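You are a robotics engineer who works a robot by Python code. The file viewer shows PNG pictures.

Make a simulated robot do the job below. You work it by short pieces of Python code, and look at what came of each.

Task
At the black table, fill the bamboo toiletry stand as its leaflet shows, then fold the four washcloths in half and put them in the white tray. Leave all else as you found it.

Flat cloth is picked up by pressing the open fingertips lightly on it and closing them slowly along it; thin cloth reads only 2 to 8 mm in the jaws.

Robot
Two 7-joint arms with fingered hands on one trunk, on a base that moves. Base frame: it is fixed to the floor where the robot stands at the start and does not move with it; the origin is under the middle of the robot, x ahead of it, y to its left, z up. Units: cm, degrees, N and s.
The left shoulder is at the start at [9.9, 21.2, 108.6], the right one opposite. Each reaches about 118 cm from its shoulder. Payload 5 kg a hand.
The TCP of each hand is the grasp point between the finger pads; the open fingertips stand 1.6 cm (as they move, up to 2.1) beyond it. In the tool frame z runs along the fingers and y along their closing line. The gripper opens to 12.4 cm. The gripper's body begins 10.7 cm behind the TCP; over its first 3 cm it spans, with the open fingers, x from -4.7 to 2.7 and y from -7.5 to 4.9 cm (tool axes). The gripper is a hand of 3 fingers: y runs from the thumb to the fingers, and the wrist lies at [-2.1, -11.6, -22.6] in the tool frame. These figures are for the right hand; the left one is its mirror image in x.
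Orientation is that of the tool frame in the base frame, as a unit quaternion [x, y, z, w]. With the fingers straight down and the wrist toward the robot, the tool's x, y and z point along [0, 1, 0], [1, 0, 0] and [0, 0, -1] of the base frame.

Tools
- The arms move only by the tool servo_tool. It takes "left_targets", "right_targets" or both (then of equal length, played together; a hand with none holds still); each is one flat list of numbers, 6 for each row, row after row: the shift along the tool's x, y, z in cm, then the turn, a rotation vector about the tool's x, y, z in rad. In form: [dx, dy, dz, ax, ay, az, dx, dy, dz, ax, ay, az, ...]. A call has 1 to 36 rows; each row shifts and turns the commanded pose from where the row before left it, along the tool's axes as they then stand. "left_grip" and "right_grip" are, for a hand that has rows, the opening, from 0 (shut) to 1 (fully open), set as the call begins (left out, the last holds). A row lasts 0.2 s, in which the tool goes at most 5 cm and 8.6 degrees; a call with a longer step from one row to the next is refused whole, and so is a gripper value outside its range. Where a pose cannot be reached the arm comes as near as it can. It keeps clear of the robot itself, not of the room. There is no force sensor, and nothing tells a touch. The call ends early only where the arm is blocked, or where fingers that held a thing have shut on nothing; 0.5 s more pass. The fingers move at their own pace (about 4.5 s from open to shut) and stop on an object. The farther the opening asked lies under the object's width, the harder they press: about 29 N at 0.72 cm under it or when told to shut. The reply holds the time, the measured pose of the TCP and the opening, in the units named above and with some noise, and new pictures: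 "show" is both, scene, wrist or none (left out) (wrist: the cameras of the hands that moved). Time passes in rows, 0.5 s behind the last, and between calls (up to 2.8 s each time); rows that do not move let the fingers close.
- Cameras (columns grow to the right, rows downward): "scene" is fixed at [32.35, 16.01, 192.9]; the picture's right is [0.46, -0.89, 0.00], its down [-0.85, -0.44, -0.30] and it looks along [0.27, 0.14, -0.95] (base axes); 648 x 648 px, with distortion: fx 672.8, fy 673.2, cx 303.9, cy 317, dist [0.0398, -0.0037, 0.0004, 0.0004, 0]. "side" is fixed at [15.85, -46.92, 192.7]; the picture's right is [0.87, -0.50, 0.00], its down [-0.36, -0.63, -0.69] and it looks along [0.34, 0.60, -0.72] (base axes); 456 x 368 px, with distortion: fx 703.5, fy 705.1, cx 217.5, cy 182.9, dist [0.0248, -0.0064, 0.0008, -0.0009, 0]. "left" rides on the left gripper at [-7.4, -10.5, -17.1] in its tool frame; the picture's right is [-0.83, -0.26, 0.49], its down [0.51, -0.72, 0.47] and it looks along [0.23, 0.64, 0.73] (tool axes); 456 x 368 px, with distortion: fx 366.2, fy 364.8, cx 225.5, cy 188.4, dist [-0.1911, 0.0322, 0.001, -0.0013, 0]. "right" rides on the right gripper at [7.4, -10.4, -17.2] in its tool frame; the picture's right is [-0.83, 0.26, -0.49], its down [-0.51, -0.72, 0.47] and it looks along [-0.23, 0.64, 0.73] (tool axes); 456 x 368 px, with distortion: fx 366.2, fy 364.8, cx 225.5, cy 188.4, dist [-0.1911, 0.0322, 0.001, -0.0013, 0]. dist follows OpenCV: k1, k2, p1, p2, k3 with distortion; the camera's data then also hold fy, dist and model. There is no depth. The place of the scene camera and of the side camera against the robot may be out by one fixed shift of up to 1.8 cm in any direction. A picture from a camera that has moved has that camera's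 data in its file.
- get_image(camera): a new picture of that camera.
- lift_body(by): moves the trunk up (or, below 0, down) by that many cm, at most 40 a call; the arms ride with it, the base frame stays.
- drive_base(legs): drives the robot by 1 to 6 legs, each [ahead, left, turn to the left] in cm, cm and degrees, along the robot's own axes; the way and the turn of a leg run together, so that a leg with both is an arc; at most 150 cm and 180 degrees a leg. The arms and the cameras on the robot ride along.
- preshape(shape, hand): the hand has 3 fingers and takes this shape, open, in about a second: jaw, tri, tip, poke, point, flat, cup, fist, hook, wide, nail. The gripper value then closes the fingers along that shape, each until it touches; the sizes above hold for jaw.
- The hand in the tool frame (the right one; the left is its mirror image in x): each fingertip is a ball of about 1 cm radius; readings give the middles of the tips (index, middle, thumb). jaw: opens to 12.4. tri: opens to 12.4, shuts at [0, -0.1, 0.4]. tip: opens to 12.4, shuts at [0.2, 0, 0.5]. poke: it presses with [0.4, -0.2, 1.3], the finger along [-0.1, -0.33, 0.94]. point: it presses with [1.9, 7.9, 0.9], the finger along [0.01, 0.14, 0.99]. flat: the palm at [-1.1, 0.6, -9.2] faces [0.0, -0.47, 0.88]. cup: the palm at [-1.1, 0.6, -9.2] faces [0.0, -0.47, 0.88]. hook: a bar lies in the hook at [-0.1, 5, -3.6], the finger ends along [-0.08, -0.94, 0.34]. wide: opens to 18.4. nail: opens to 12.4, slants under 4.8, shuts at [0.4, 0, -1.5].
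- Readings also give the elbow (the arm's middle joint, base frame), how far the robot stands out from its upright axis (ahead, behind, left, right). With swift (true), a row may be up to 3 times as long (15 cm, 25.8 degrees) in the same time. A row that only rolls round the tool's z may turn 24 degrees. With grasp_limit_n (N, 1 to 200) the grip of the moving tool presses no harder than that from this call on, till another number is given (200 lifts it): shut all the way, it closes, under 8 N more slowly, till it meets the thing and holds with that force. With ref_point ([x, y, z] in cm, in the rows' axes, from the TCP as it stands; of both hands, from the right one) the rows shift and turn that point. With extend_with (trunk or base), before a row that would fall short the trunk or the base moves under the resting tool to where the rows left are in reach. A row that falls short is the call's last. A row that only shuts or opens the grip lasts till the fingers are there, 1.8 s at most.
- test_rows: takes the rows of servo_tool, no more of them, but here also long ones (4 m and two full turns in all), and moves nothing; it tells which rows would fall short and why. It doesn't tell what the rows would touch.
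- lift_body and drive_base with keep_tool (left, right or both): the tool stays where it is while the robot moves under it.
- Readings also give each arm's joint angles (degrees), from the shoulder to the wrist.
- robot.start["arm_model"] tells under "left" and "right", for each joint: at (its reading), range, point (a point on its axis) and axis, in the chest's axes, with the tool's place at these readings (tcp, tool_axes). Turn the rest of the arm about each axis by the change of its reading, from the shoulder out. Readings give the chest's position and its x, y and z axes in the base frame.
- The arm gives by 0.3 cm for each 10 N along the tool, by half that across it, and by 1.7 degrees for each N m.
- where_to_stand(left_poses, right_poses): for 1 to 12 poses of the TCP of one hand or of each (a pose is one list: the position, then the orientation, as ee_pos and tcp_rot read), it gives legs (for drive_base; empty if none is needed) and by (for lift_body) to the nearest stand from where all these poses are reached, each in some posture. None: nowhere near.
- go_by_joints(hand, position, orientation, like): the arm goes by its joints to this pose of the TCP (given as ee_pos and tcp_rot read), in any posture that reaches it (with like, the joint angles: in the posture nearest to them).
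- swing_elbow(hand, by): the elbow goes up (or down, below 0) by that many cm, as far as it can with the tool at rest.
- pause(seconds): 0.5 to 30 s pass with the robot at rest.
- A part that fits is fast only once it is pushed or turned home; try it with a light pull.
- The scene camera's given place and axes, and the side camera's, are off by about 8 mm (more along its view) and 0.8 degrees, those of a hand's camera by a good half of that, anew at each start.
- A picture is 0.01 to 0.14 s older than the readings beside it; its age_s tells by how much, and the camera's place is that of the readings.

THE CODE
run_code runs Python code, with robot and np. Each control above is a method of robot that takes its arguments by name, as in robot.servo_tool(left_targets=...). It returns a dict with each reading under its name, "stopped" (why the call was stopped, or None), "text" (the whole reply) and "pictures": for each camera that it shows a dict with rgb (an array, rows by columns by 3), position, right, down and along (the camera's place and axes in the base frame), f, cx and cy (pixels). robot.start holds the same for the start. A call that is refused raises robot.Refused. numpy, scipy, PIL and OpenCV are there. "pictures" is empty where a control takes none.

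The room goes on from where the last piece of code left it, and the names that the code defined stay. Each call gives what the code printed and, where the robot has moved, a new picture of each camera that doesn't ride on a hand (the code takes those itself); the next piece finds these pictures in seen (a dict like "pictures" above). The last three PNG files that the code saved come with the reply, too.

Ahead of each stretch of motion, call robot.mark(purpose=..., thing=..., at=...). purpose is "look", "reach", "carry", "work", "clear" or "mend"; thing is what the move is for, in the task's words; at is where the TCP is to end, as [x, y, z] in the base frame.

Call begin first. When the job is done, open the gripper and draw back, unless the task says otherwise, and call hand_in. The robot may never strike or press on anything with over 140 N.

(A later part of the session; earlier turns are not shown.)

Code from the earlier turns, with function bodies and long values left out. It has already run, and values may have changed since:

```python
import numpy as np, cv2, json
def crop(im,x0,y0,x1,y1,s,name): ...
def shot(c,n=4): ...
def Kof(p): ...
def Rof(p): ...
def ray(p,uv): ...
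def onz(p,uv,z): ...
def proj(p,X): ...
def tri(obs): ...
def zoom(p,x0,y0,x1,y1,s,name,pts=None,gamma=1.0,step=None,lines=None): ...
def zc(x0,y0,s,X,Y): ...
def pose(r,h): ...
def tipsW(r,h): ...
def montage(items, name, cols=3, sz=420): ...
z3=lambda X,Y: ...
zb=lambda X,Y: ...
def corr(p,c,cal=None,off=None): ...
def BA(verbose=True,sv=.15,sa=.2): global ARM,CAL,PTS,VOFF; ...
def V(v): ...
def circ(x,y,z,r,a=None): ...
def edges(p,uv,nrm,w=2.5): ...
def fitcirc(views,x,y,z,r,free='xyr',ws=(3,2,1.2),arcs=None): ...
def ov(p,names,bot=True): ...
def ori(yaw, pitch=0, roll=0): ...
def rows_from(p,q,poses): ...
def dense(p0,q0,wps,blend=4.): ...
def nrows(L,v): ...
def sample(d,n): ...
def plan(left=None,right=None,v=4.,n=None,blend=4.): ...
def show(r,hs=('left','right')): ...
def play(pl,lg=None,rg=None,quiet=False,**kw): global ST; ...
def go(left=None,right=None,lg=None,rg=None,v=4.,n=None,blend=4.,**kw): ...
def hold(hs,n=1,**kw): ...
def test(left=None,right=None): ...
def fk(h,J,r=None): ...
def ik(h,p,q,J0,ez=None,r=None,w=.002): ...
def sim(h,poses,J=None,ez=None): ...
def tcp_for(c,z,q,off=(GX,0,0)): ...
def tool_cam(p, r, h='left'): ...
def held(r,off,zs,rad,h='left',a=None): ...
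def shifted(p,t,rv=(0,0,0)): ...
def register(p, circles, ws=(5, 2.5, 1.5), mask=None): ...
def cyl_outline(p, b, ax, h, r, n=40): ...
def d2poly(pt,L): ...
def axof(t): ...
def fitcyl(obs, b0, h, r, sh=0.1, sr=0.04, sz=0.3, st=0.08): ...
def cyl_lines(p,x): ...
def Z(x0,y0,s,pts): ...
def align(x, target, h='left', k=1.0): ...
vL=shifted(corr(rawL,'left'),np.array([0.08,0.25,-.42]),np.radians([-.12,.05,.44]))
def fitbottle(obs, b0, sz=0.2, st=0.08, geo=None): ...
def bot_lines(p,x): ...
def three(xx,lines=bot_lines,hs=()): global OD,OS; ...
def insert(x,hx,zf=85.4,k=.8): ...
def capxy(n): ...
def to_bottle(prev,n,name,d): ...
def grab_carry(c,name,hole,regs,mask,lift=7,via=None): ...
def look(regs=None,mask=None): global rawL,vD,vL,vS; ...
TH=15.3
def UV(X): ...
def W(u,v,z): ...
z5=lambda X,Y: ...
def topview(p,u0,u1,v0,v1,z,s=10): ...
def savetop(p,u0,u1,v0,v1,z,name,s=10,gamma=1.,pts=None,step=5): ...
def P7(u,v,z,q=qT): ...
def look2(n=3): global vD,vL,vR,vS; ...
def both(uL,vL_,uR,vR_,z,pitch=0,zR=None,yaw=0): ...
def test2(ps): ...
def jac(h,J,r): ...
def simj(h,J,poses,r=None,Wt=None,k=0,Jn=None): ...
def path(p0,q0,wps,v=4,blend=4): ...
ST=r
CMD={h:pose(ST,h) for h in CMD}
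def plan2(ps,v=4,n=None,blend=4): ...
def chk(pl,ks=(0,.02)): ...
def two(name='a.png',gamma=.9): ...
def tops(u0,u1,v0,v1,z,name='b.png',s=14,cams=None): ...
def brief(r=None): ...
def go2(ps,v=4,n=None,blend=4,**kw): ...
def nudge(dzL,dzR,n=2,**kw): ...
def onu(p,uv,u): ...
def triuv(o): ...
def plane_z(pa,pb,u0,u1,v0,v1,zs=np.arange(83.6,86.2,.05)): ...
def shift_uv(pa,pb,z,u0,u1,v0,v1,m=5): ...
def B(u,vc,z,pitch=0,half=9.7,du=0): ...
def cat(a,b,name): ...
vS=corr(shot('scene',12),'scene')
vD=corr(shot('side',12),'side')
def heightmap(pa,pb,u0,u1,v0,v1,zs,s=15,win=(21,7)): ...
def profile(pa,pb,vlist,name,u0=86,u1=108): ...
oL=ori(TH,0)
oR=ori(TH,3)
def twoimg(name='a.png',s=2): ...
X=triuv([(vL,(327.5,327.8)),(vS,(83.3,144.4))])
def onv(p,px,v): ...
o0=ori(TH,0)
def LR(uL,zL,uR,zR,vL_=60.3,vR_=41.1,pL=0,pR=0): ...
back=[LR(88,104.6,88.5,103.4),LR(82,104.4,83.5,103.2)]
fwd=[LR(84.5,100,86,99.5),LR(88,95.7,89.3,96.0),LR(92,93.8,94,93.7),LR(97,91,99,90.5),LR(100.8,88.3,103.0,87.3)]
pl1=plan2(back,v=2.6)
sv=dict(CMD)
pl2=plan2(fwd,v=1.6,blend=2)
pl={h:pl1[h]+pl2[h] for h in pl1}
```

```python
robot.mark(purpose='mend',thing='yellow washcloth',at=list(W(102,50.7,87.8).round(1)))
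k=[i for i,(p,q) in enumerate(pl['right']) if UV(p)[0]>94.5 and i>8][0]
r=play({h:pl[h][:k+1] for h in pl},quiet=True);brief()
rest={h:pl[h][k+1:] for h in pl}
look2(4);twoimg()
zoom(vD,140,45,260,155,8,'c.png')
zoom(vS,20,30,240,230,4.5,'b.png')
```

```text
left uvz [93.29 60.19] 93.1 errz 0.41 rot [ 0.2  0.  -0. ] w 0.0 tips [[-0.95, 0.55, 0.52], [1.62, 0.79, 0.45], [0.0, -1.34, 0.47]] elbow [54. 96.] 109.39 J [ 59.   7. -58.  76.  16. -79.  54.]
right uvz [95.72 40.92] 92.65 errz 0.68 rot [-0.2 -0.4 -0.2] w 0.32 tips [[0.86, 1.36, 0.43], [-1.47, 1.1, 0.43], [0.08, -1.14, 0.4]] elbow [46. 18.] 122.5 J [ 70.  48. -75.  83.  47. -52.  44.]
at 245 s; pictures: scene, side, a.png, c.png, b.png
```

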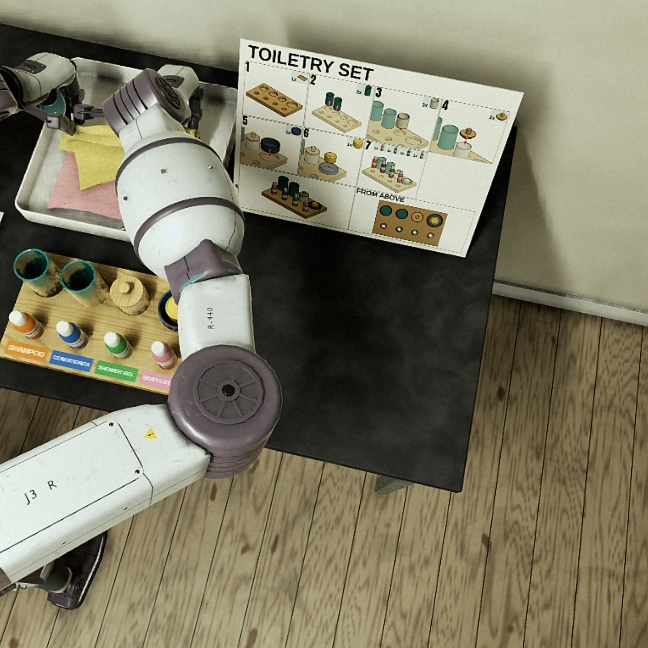

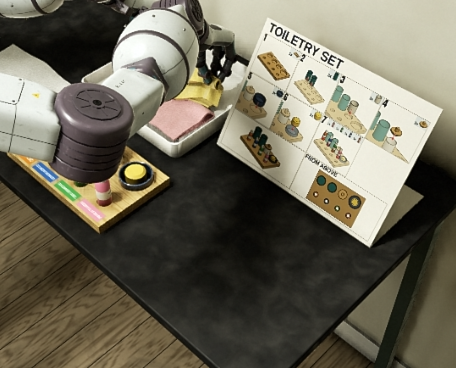

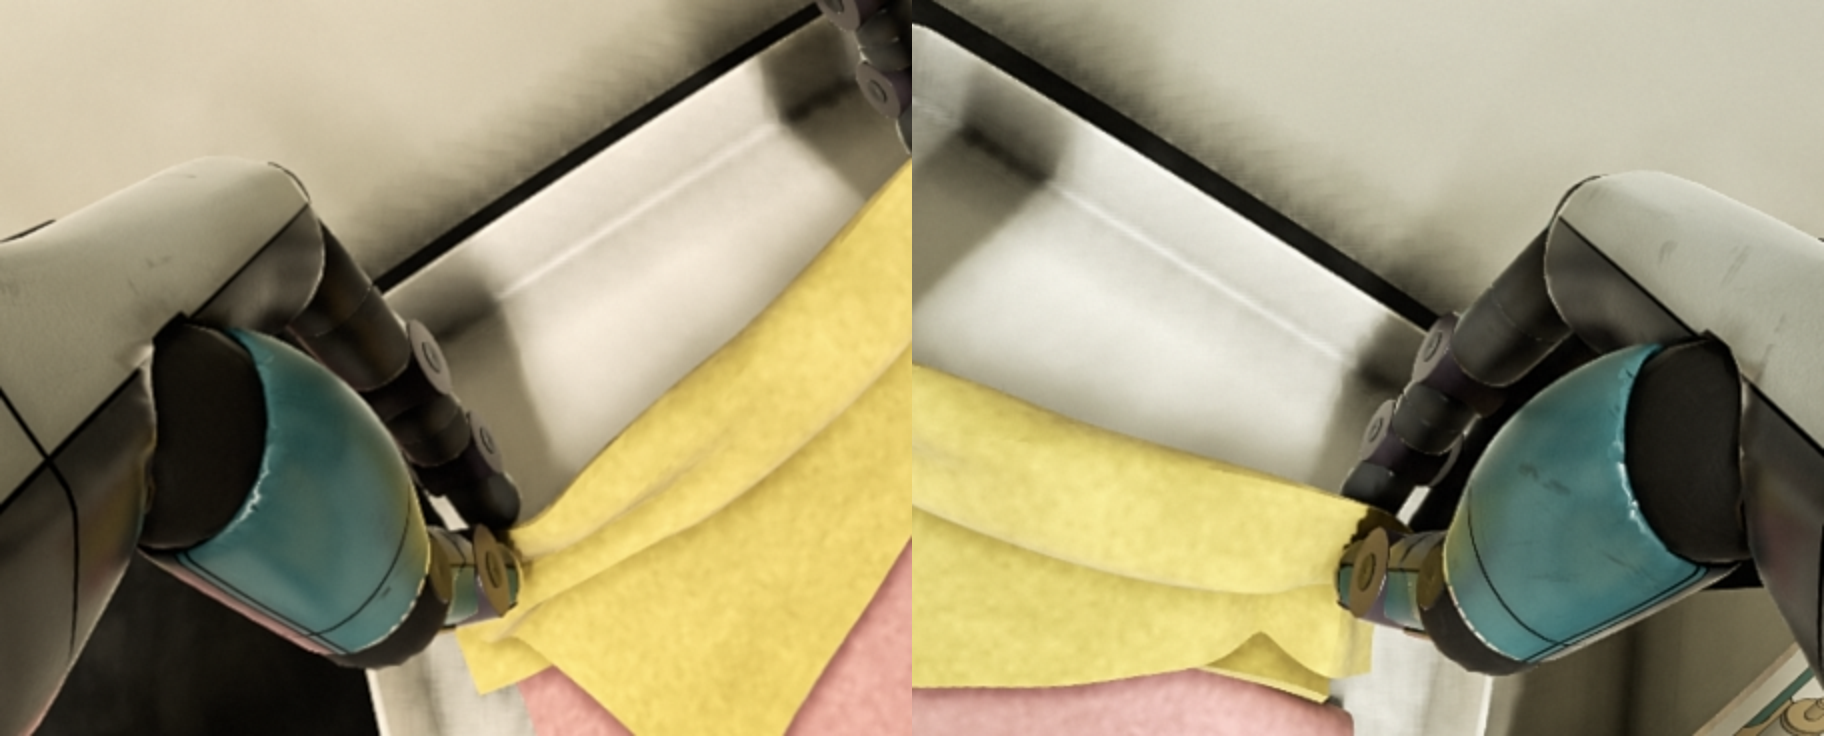

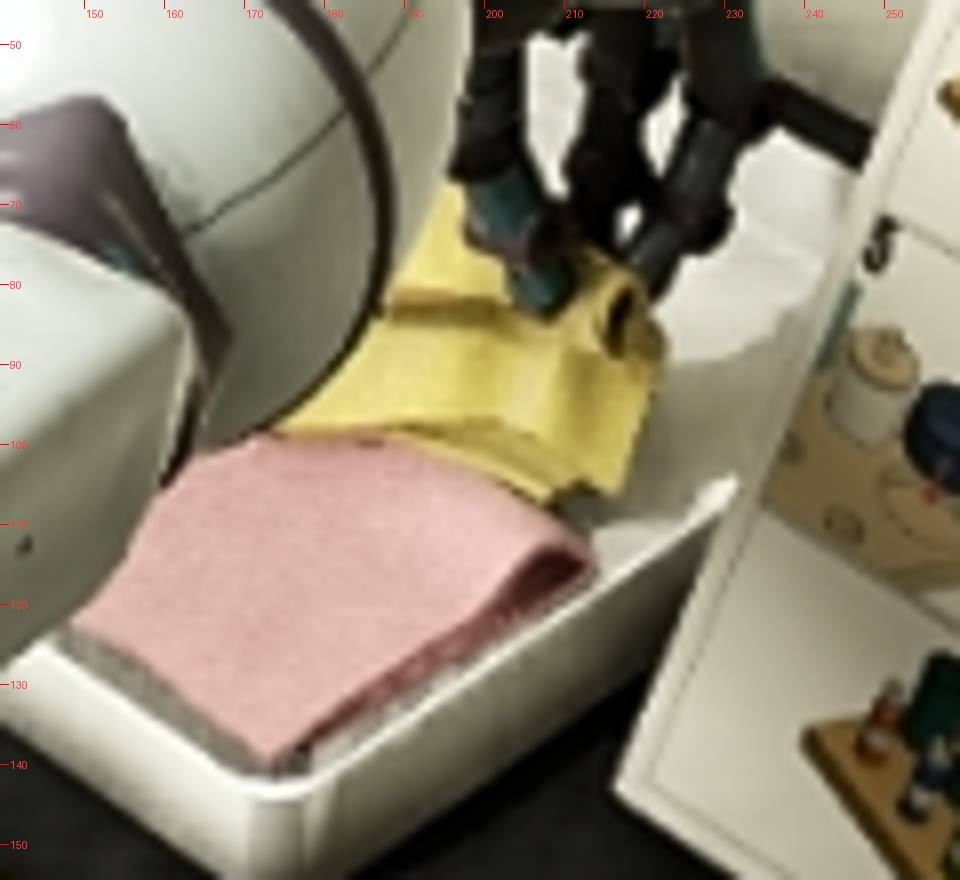

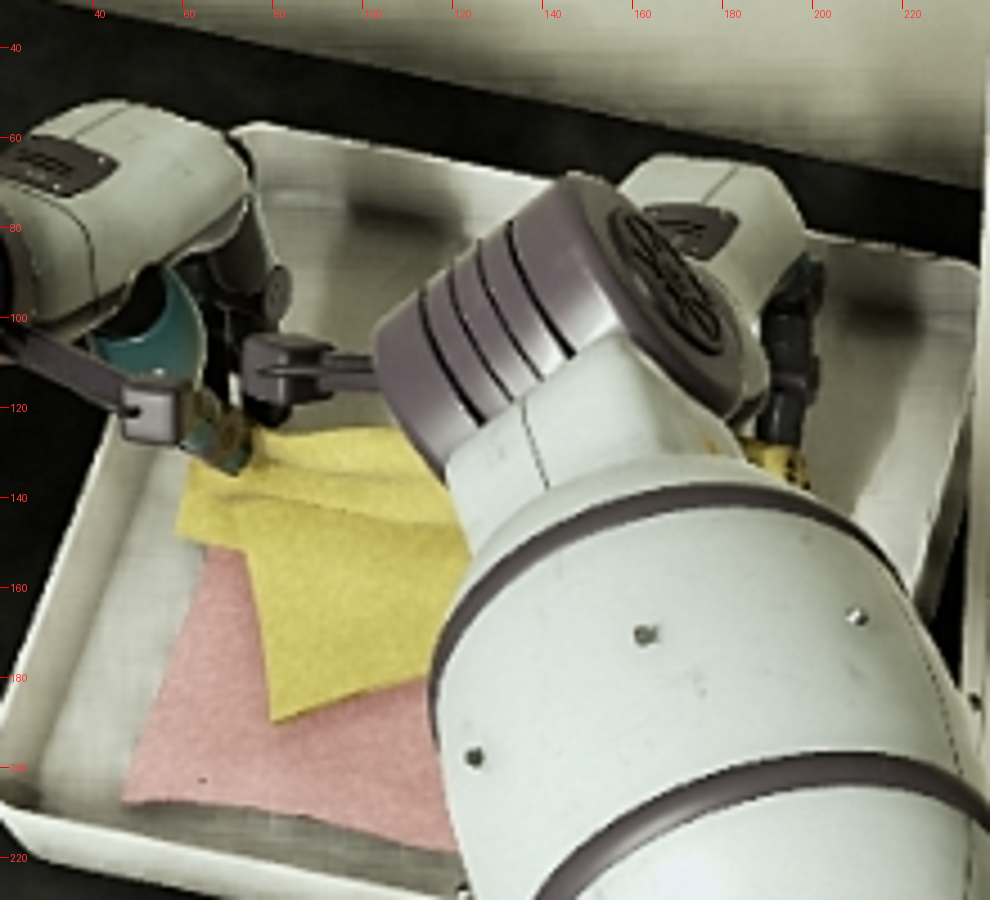

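```python
r=play(rest,quiet=True);brief()
look2(4);twoimg()
zoom(vD,150,45,270,155,8,'c.png')
tops(76,110,31,69,86,'b.png',s=20,cams=(vS,vL))
```

```text
left uvz [100.76  60.15] 88.34 errz 0.41 rot [ 0.  0. -0.] w 0.0 tips [[-0.95, 0.55, 0.52], [1.62, 0.79, 0.45], [-0.08, -1.4, 0.4]] elbow [56. 91.] 112.0 J [ 63.   1. -58.  55.  18. -66.  49.]
right uvz [103.    40.97] 87.57 errz 0.85 rot [-0.2 -0.4 -0.2] w 0.35 tips [[0.86, 1.36, 0.43], [-1.47, 1.1, 0.43], [0.08, -1.14, 0.4]] elbow [51. 24.] 120.28 J [ 70.  38. -76.  64.  51. -45.  35.]
at 247 s; pictures: scene, side, a.png, c.png, b.png
```

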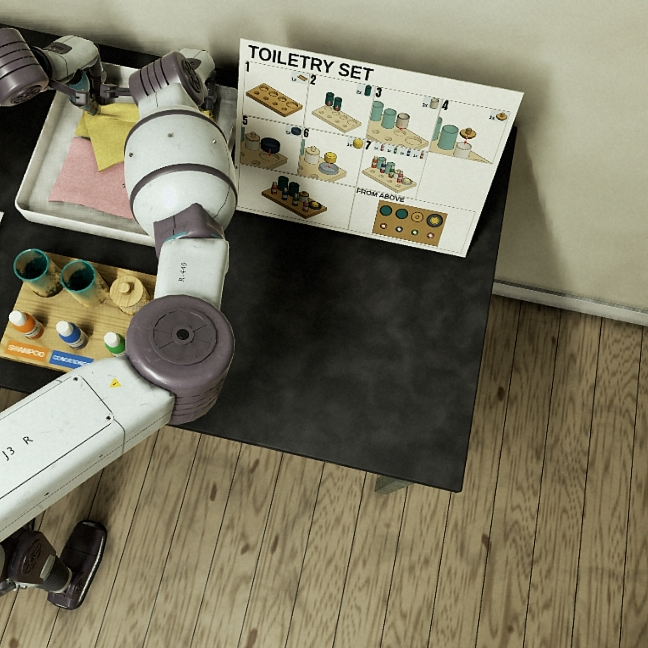

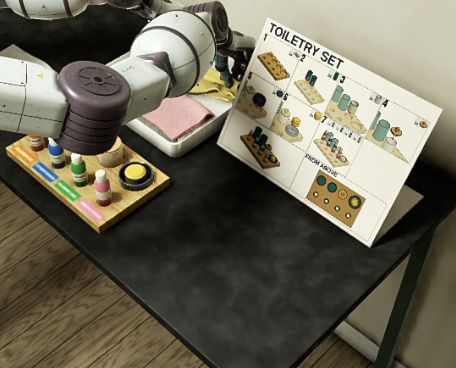

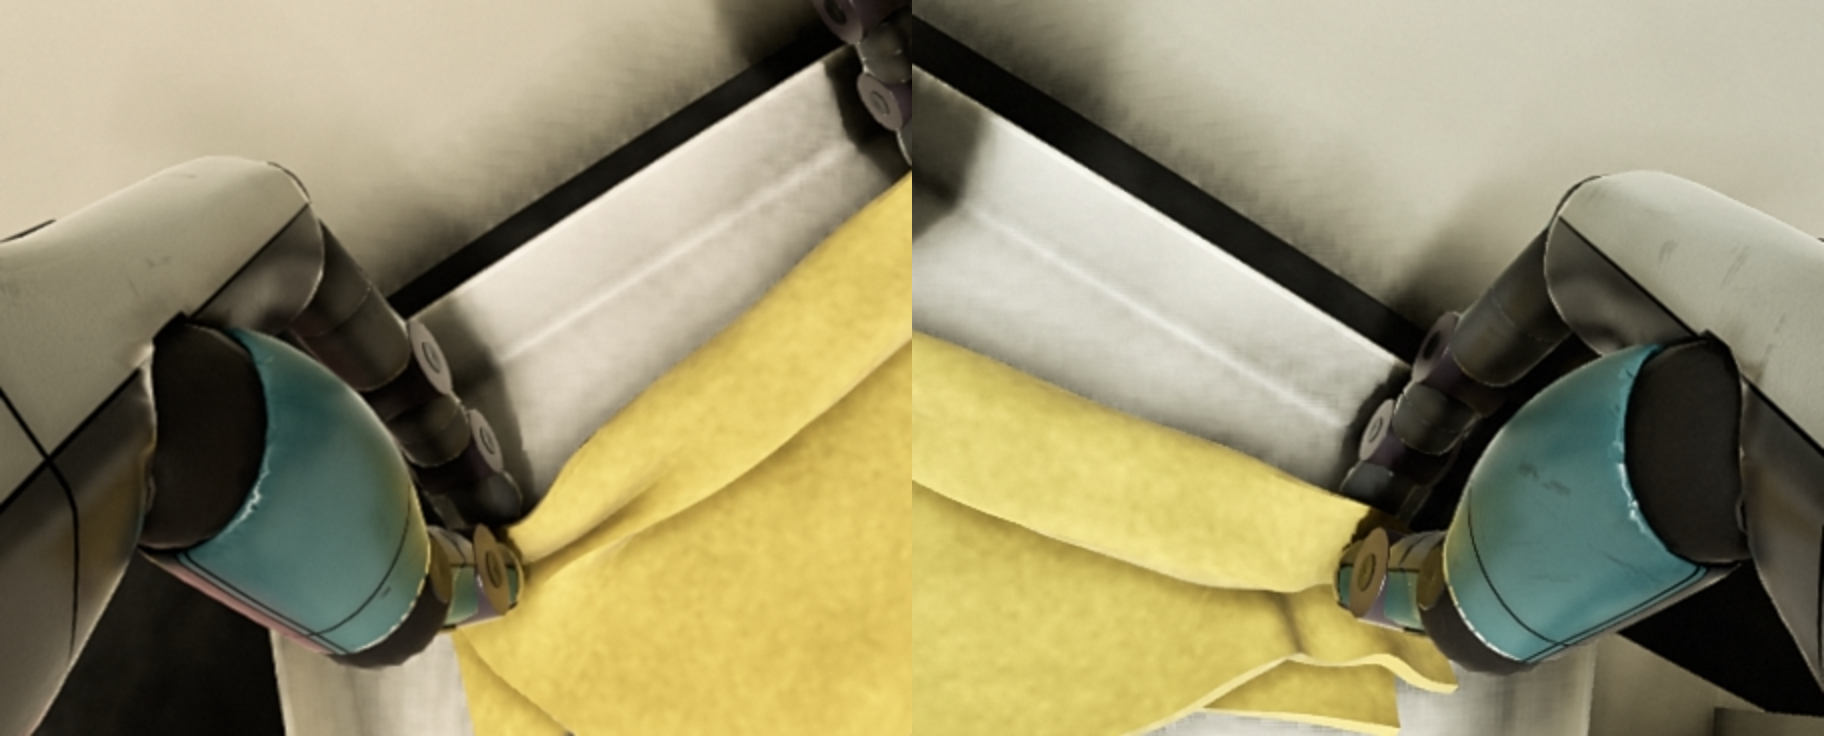

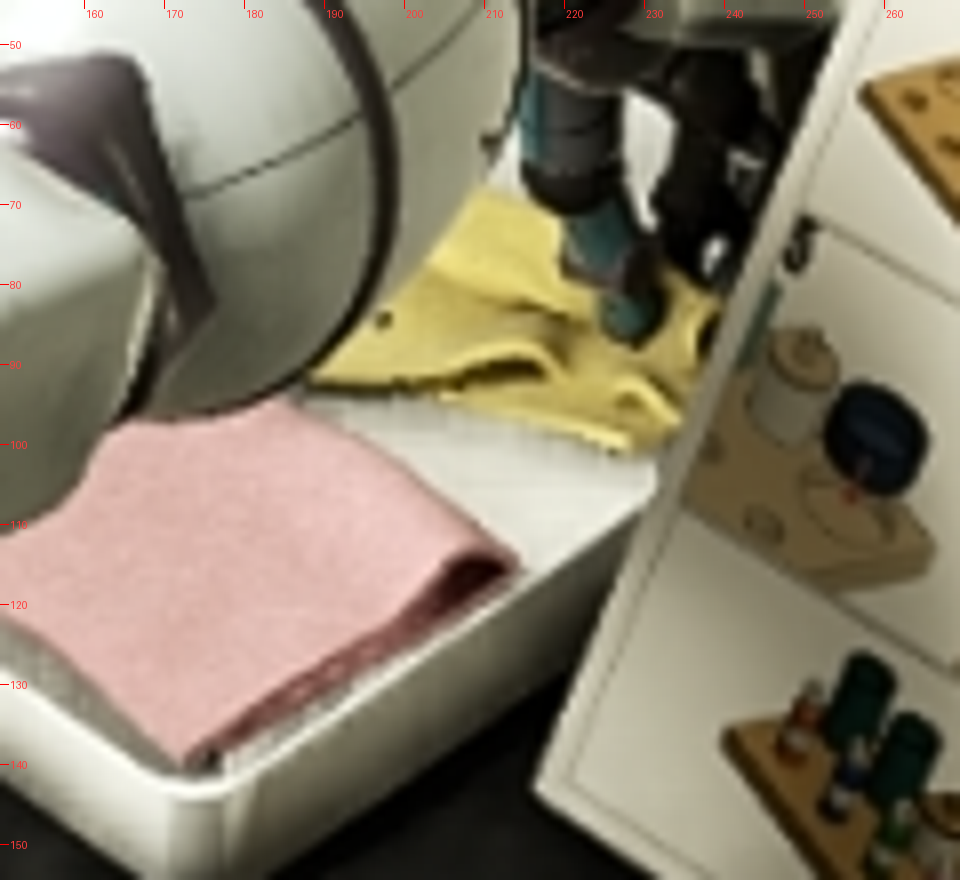

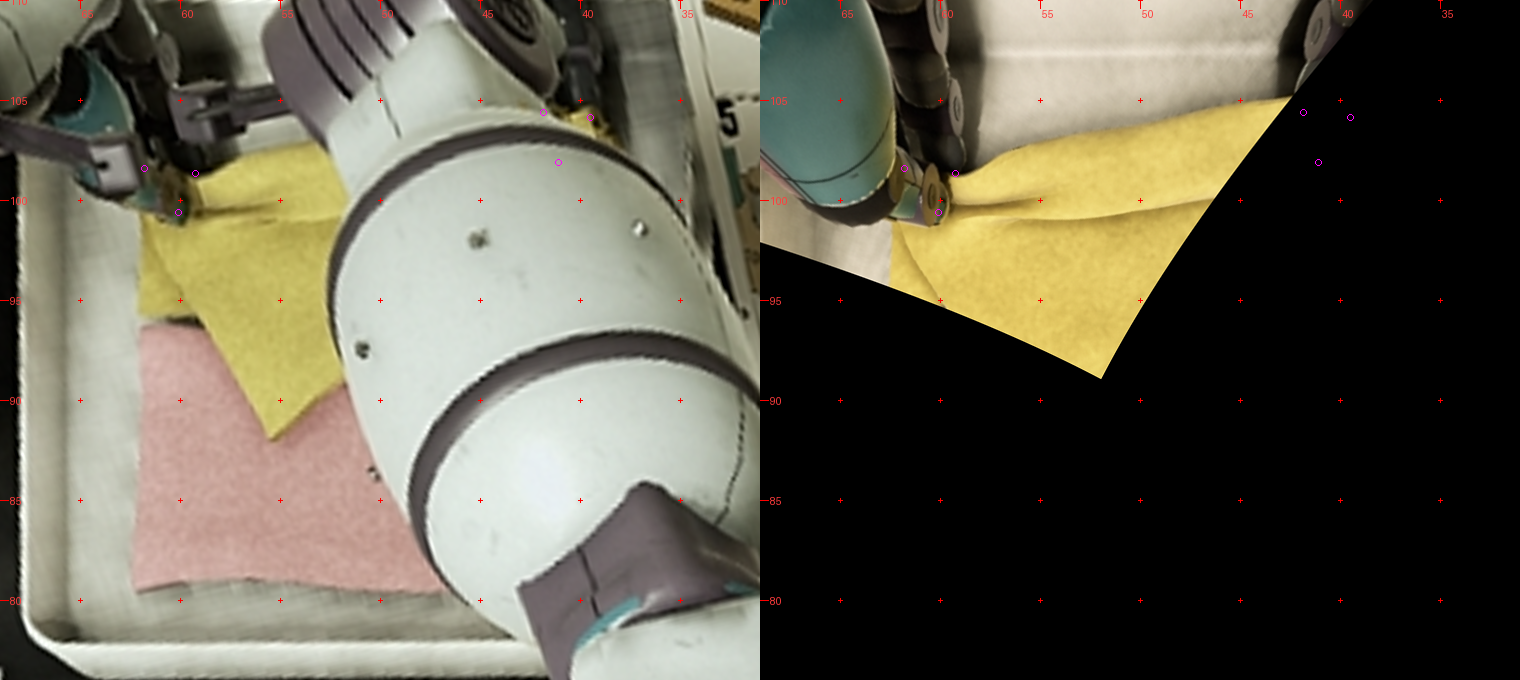

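```python
robot.mark(purpose='mend',thing='yellow washcloth',at=list(W(98.5,59,87).round(1)))
p0=CMD['left'][0].copy();oL=ori(TH,4)
pl={'left':[(p0,o0)]*3}
sv=CMD['left']
pl['left']+=plan(left=[(W(100.3,60.0,90.2),ori(TH,2)),(W(99.0,59.5,90.8),oL)],n=6,blend=1)['left']
r=play(pl,lg=5.6,quiet=True);brief()
look2(4);twoimg()
hovB=(vL,vR)
tops(84,110,44,68,86,'b.png',s=28,cams=(vS,vL))
savetop(vR,90,110,32,66,85.2,'c.png',s=28,step=2)
```

```text
left uvz [98.7  59.42] 91.19 errz 0.39 rot [ 0.   0.2 -0.1] w 5.49 tips [[-0.79, 3.82, 0.59], [1.64, 3.77, 0.5], [-0.07, -3.9, 0.36]] elbow [55. 93.] 110.69 J [ 61.   3. -59.  66.  13. -70.  53.]
right uvz [103.02  40.96] 87.56 errz 0.84 rot [-0.2 -0.4 -0.2] w 0.35 tips [[0.86, 1.36, 0.43], [-1.47, 1.1, 0.43], [0.08, -1.14, 0.4]] elbow [51. 24.] 120.3 J [ 70.  38. -76.  64.  51. -45.  36.]
at 250 s; pictures: scene, side, a.png, b.png, c.png
```

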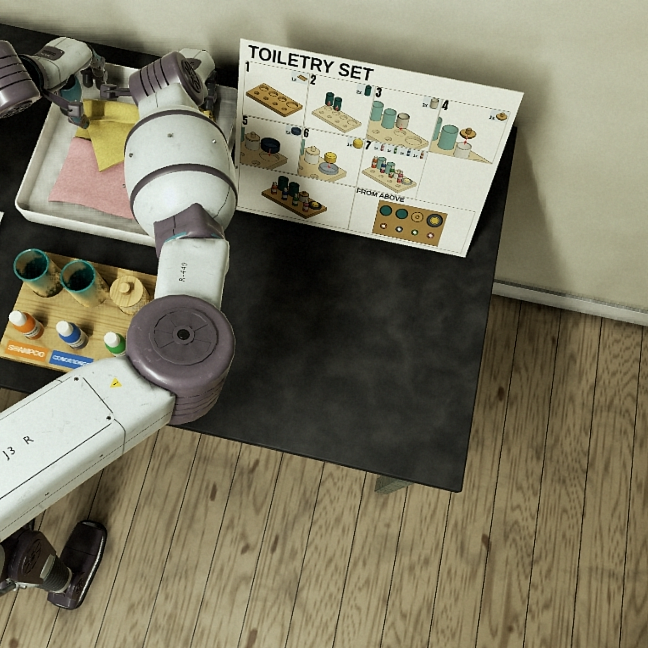

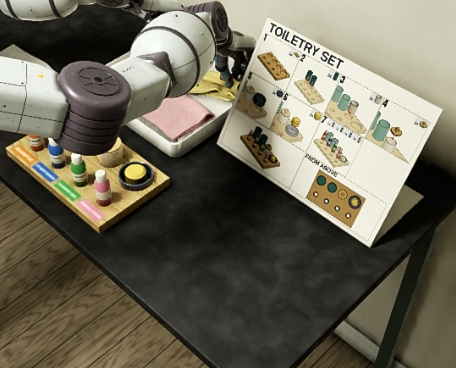

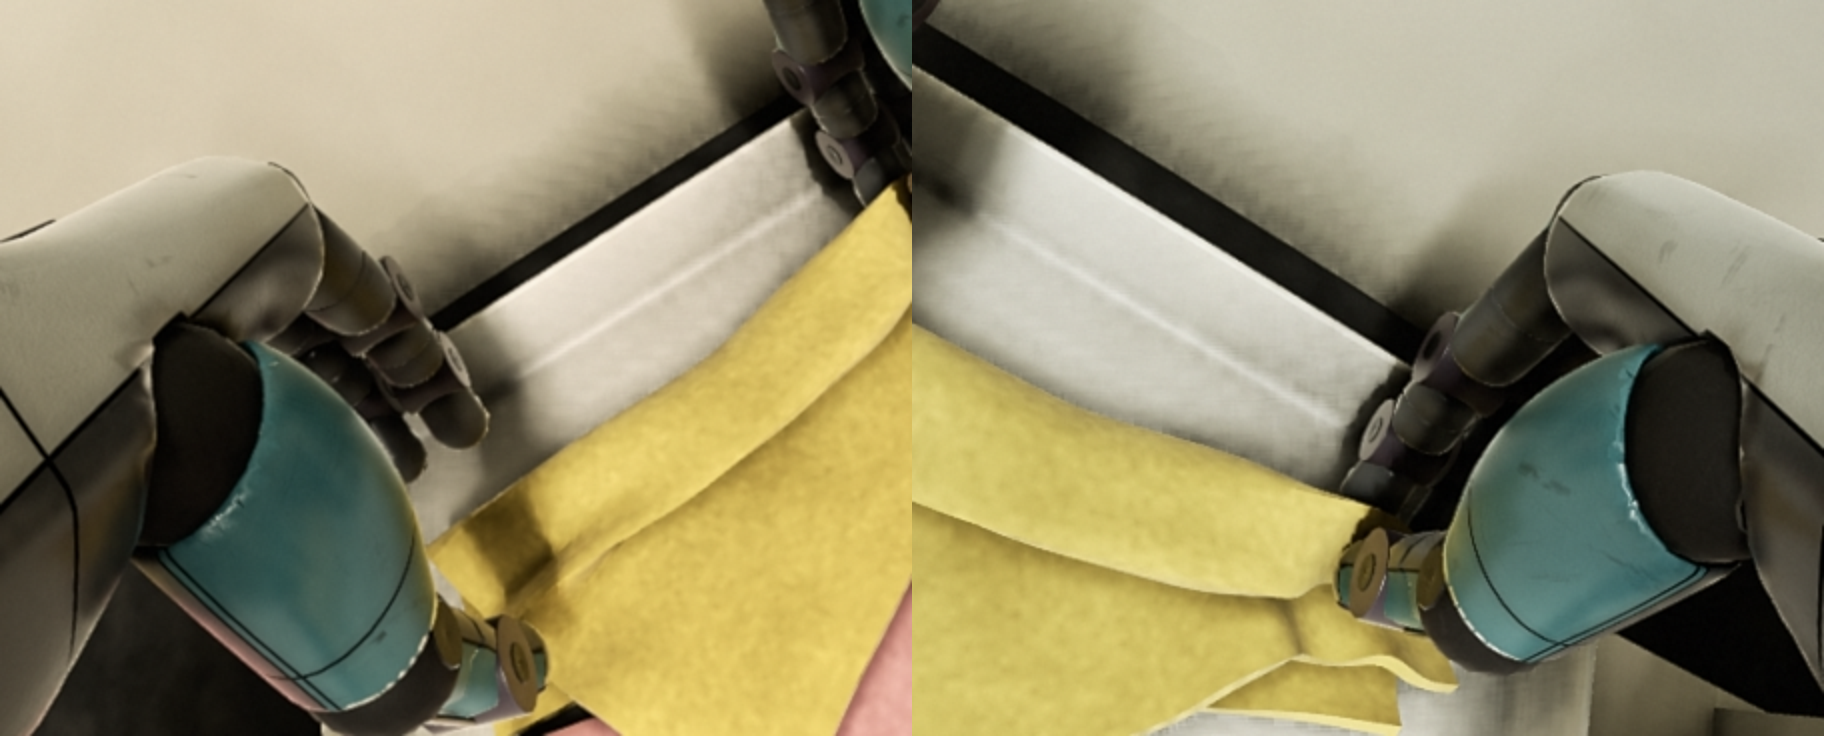

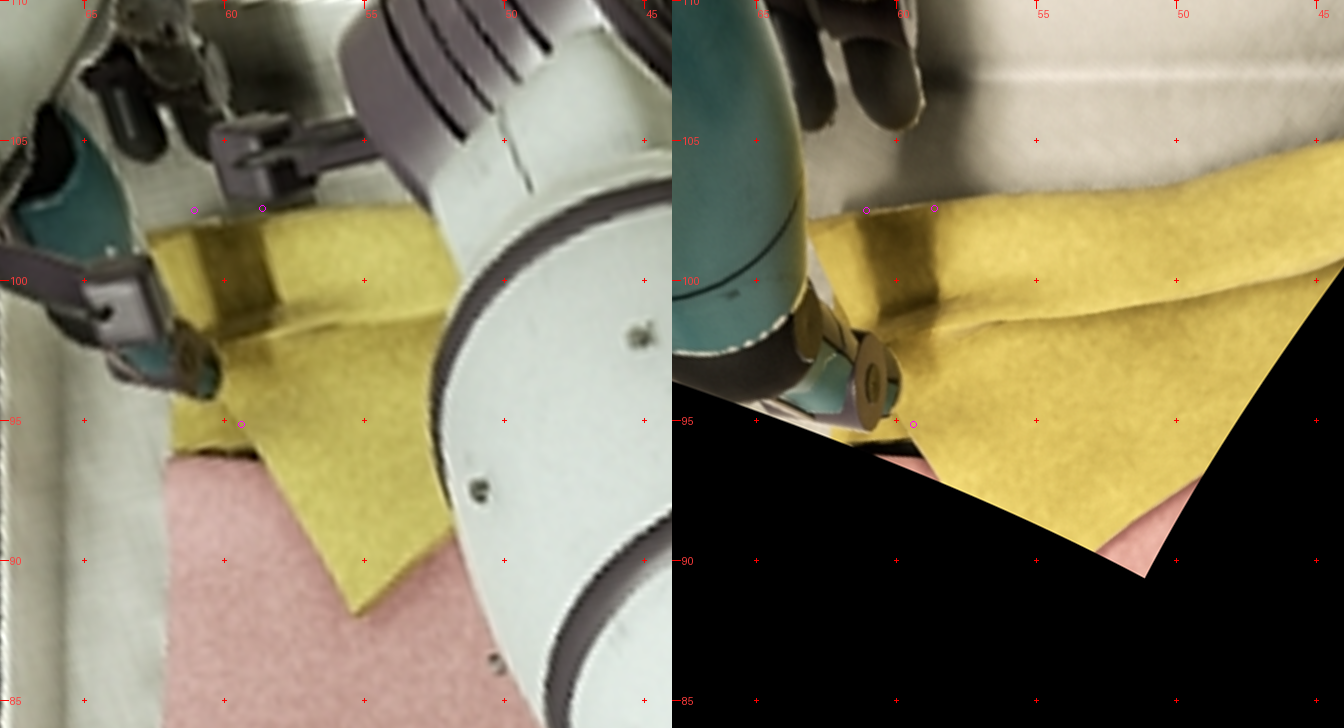

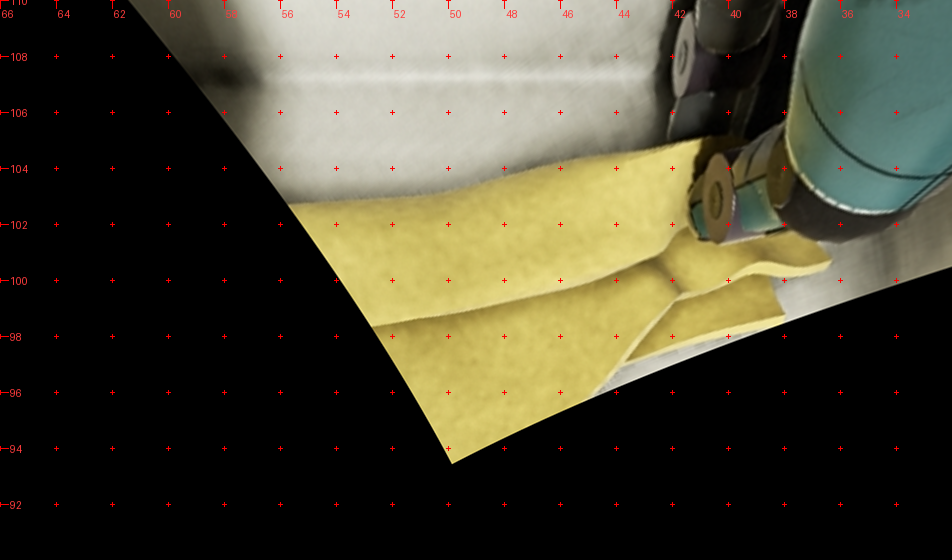

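```python
print('top right corner');triuv([(vR,(272,344)),(vD,(233.9,97))])
print('bottom right corner');triuv([(vR,(243.5,366.5)),(vD,(228,100.1))])
def onv(p,px,v):
    best=min(((abs(UV(onz(p,px,z))[1]-v),z) for z in np.arange(83,110,.05)));z=best[1];X=onz(p,px,z);return np.r_[UV(X),z].round(1)
for v in (37,38,39): print('hang near',onv(vD,(211,79),v),'far',onv(vD,(213,80.5),v))
for v in (37,38,39): print('midlay top',onv(vD,(216.3,106),v),'bottom',onv(vD,(207.5,107),v+2))
zoom(vR,100,220,300,368,5,'a.png',gamma=1.3)
zoom(vL,200,150,456,368,4,'b.png',gamma=1.5)
vD8=corr(shot('side',10),'side');zoom(vD8,180,55,250,115,14,'c.png')
```

```text
top right corner
[99.8 37.4] 86.7 [array([-1.7,  1.9]), array([ 0.5, -0.4])]
bottom right corner
[98.4 38.3] 85.9 [array([ 1.2, -1.2]), array([-0.3,  0.2])]
hang near [91.5 37.  96.7] far [92.1 37.  95.9]
hang near [92.5 38.  95.6] far [93.2 38.  94.8]
hang near [93.5 39.  94.5] far [94.2 39.  93.7]
midlay top [93.3 37.  88. ] bottom [92.4 39.  87. ]
midlay top [94.3 38.  86.8] bottom [93.4 40.  85.8]
midlay top [95.3 39.  85.6] bottom [94.4 41.  84.6]
at 250 s; pictures: a.png, b.png, c.png
```

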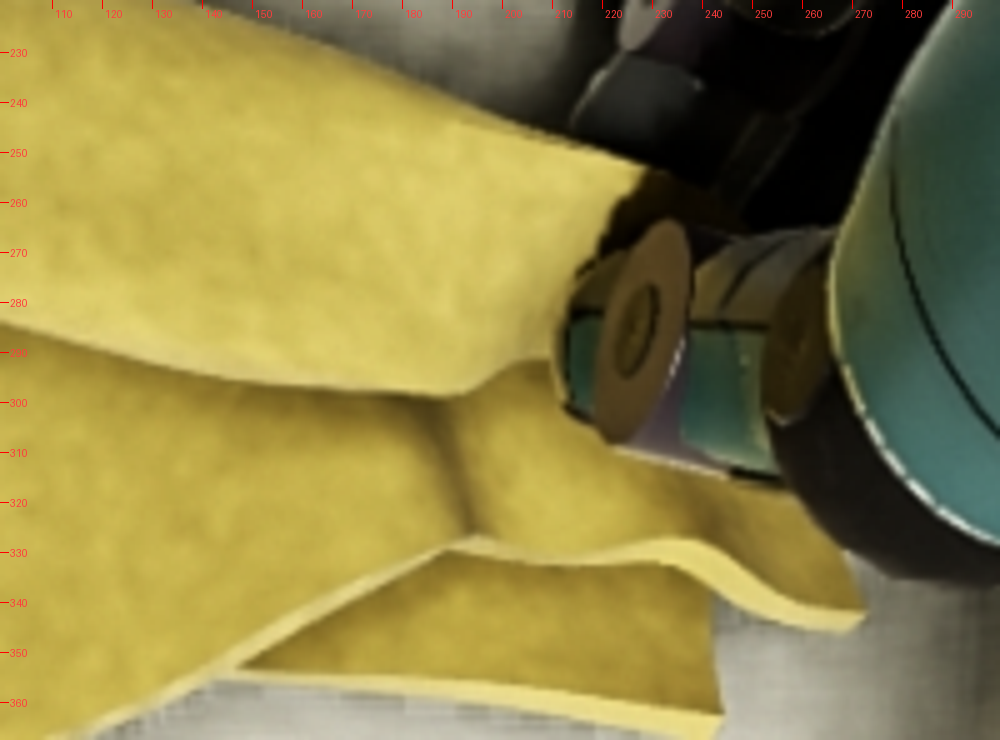

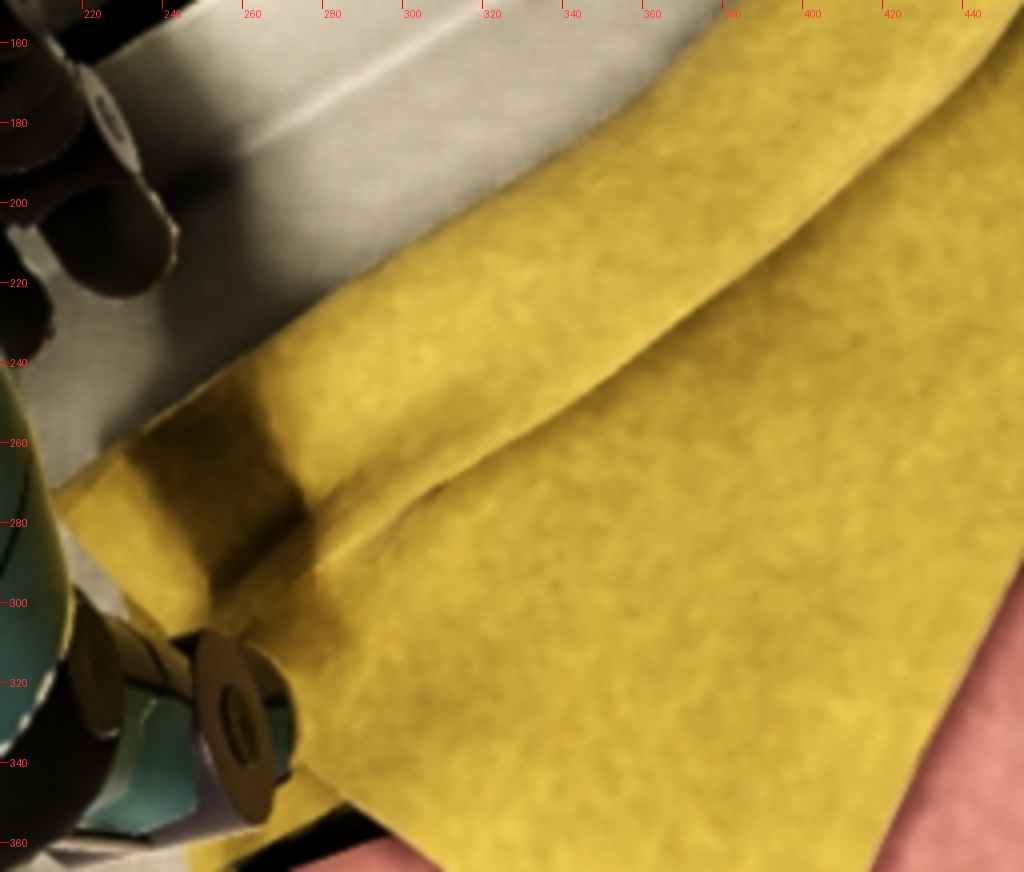

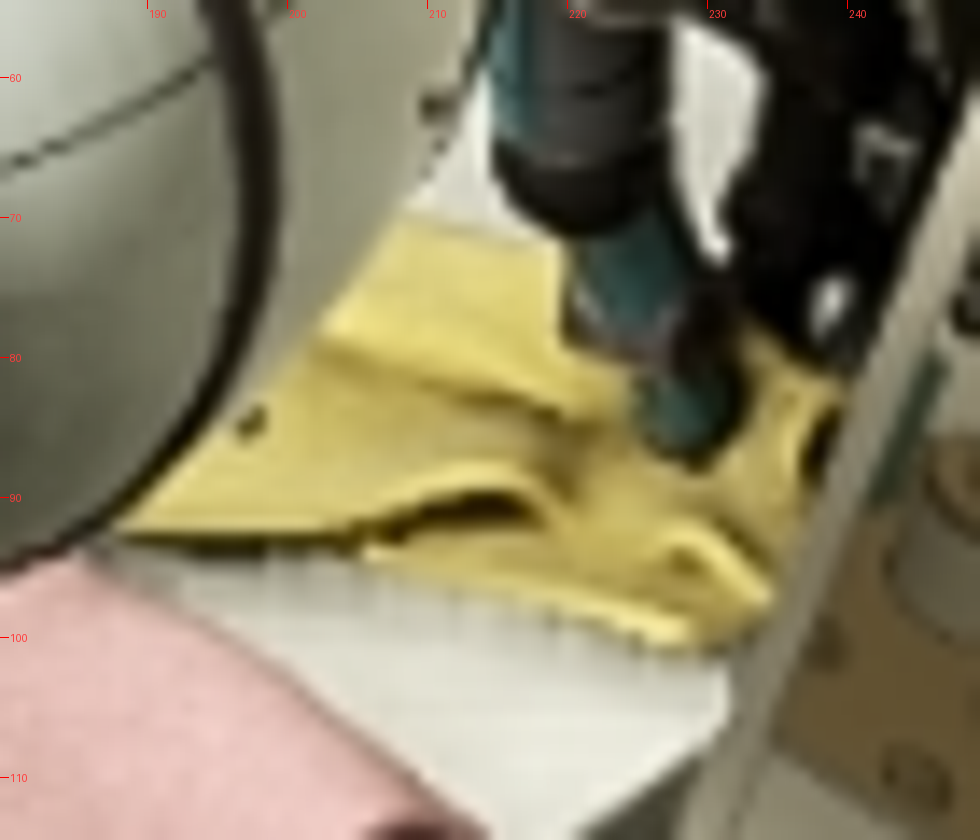

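```python
robot.mark(purpose='mend',thing='yellow washcloth',at=list(W(99.7,58.2,87.3).round(1)))
pR0=CMD['right'][0].copy()
plL=plan(left=[(W(99.95,58.4,88.6),ori(TH,1)),(W(100.0,58.3,86.85),ori(TH,1))],n=7,blend=1)['left']
plR=[(pR0,o0)]*4+[(pR0+[0,0,.3],o0),(pR0+[0,0,.8],o0),(pR0+[0,0,1.0],o0)]
r=play({'left':plL,'right':plR},lg=5.0,rg=3.0,quiet=True);brief()
look2(4);twoimg()
vD8=corr(shot('side',8),'side');zoom(vD8,180,55,250,115,14,'c.png')
savetop(vR,90,110,32,66,85.2,'b.png',s=28,step=2,pts=UV(tipsW(ST,'right')))
```

```text
left uvz [99.75 58.16] 87.28 errz 0.43 rot [ 0.   0.  -0.2] w 5.0 tips [[-0.83, 3.44, 0.48], [1.53, 3.49, 0.49], [-0.04, -3.57, 0.42]] elbow [55. 90.] 111.08 J [ 62.  -0. -58.  56.  15. -66.  51.]
right uvz [103.02  40.96] 88.35 errz 0.63 rot [-0.2 -0.6 -0.2] w 2.76 tips [[0.85, 1.74, 0.36], [-1.52, 2.46, 0.4], [0.15, -1.56, 0.18]] elbow [51. 24.] 120.61 J [ 71.  39. -76.  64.  51. -46.  36.]
at 252 s; pictures: scene, side, a.png, c.png, b.png
```

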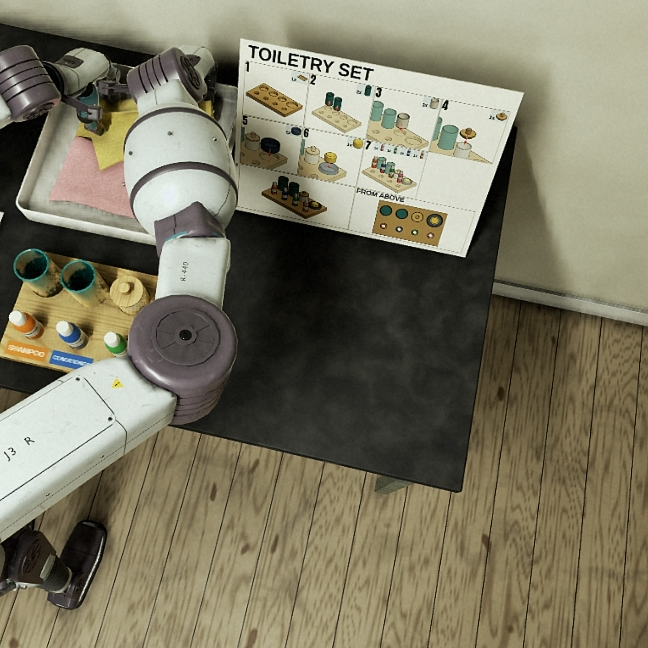

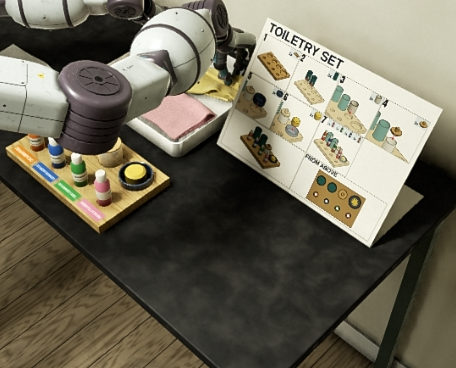

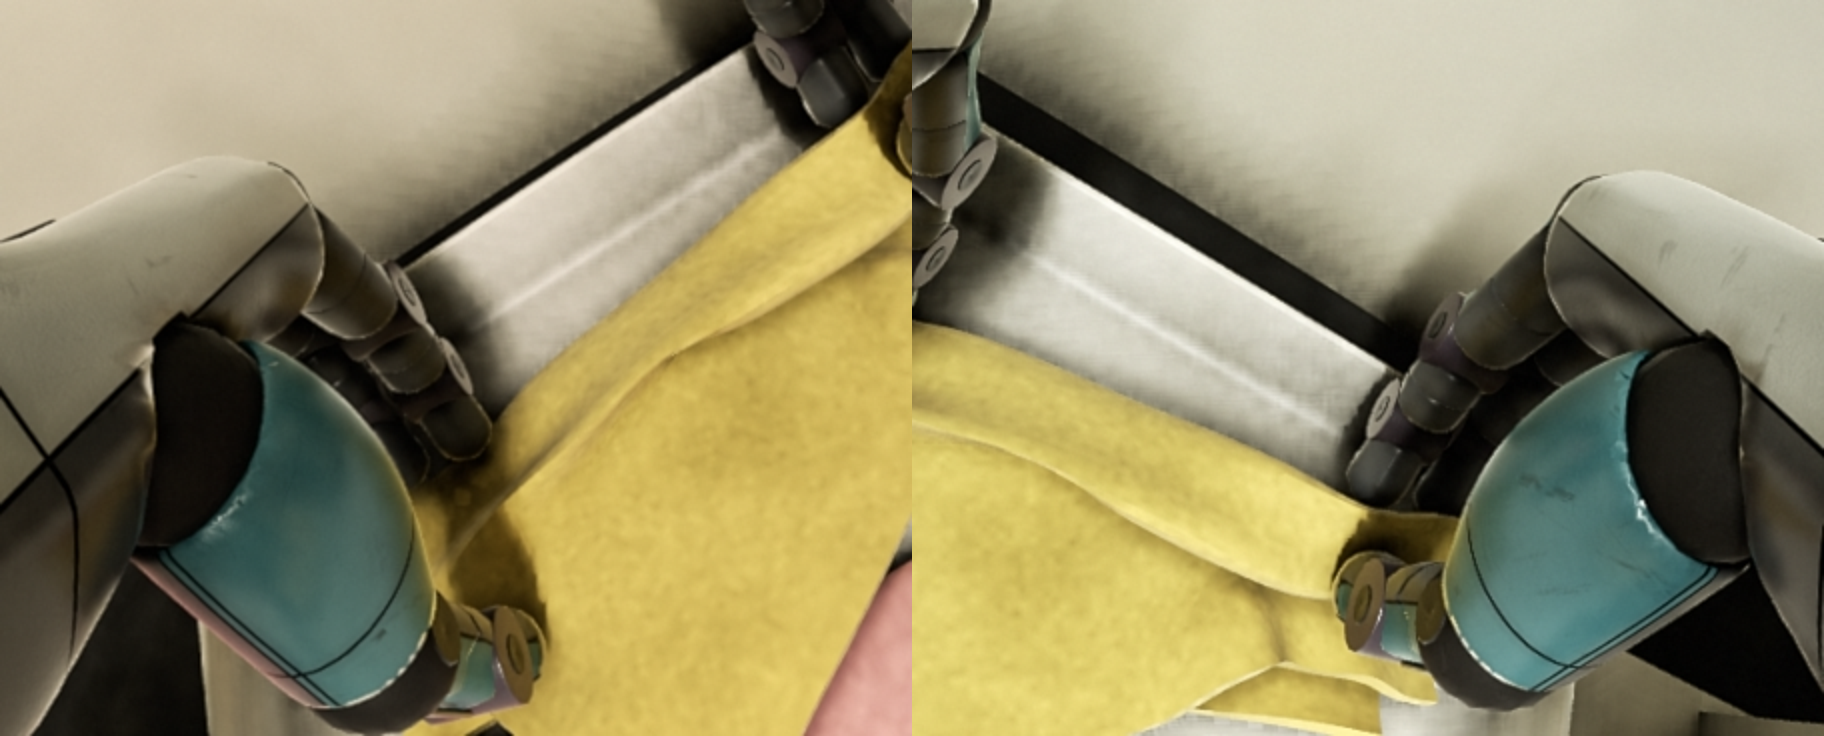

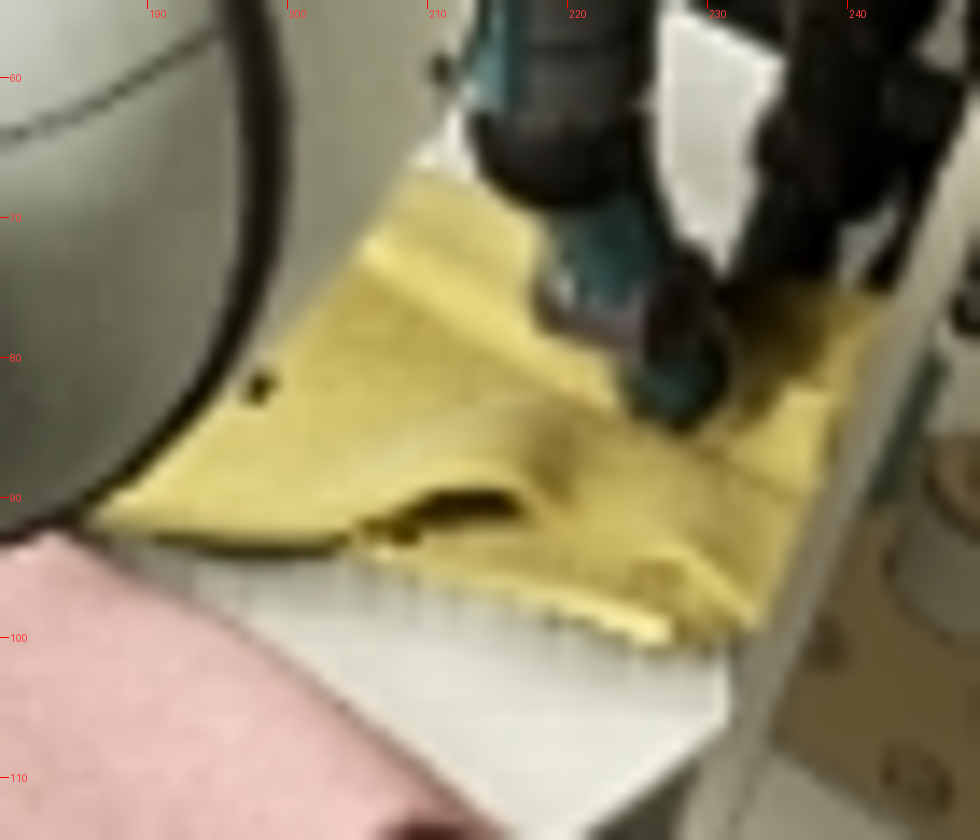

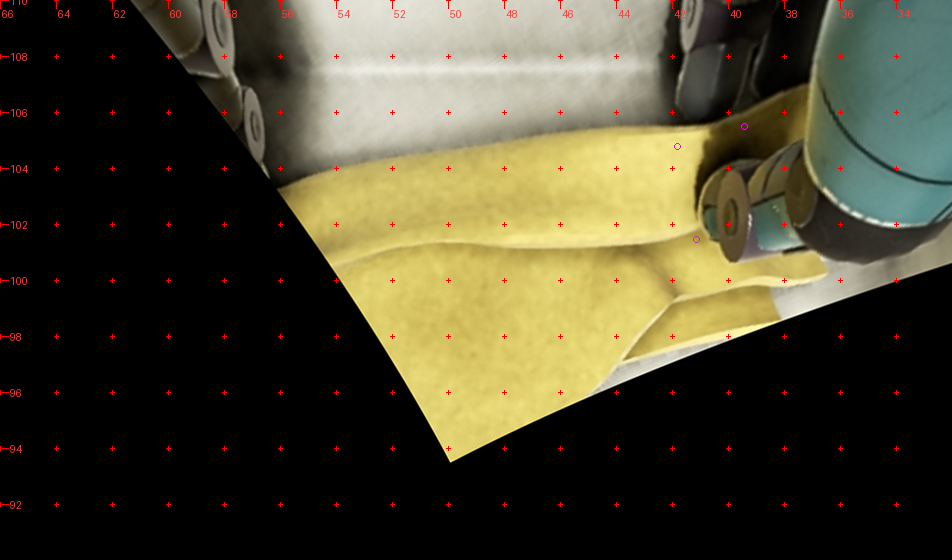

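```python
print(ST['text'][:1500])
tops(72,114,28,72,88.7,'a.png',s=16,cams=(vS,vD))
zoom(vS,0,40,260,260,4,'b.png')
zoom(vR,150,120,330,300,5,'c.png',gamma=.6)
```

```text
time: 251.7
left_ee_pos: [80.87, 82.42, 87.28]
left_tcp_rot: [0.608, 0.794, 0.007, 0.005]
left_gripper_width: 5.0
left_shape: jaw
left_fingertips: [[-0.83, 3.44, 0.48], [1.53, 3.49, 0.49], [-0.04, -3.57, 0.42]]
left_joint angles: [61.7, -0.5, -58.3, 55.9, 14.8, -65.6, 50.9]
left_elbow: [29.21, 101.31, 111.08]
right_ee_pos: [88.56, 66.69, 88.35]
right_tcp_rot: [0.608, 0.794, 0.002, 0.005]
right_gripper_width: 2.76
right_shape: jaw
right_fingertips: [[0.85, 1.74, 0.36], [-1.52, 2.46, 0.4], [0.15, -1.56, 0.18]]
right_joint angles: [70.9, 38.7, -75.7, 64.5, 51.0, -46.0, 35.6]
right_elbow: [42.7, 36.51, 120.61]
left joints allow a turn about the tool's z of: [80.0, -30.0]
right joints allow a turn about the tool's z of: [70.0, -60.0]
trunk travel left (down, up): [-56.0, 0.3]
robot x, y, heading: [-5.26, 73.82, 15.2]
stands out: [96.0, 26.0, 29.0, 57.0]
chest position: [-6.43, 73.18, 137.88]
chest axes: [[0.9561, 0.2615, -0.1326], [-0.2638, 0.9646, 0.0], [0.1279, 0.035, 0.9912]]
at 252 s; pictures: a.png, b.png, c.png
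```

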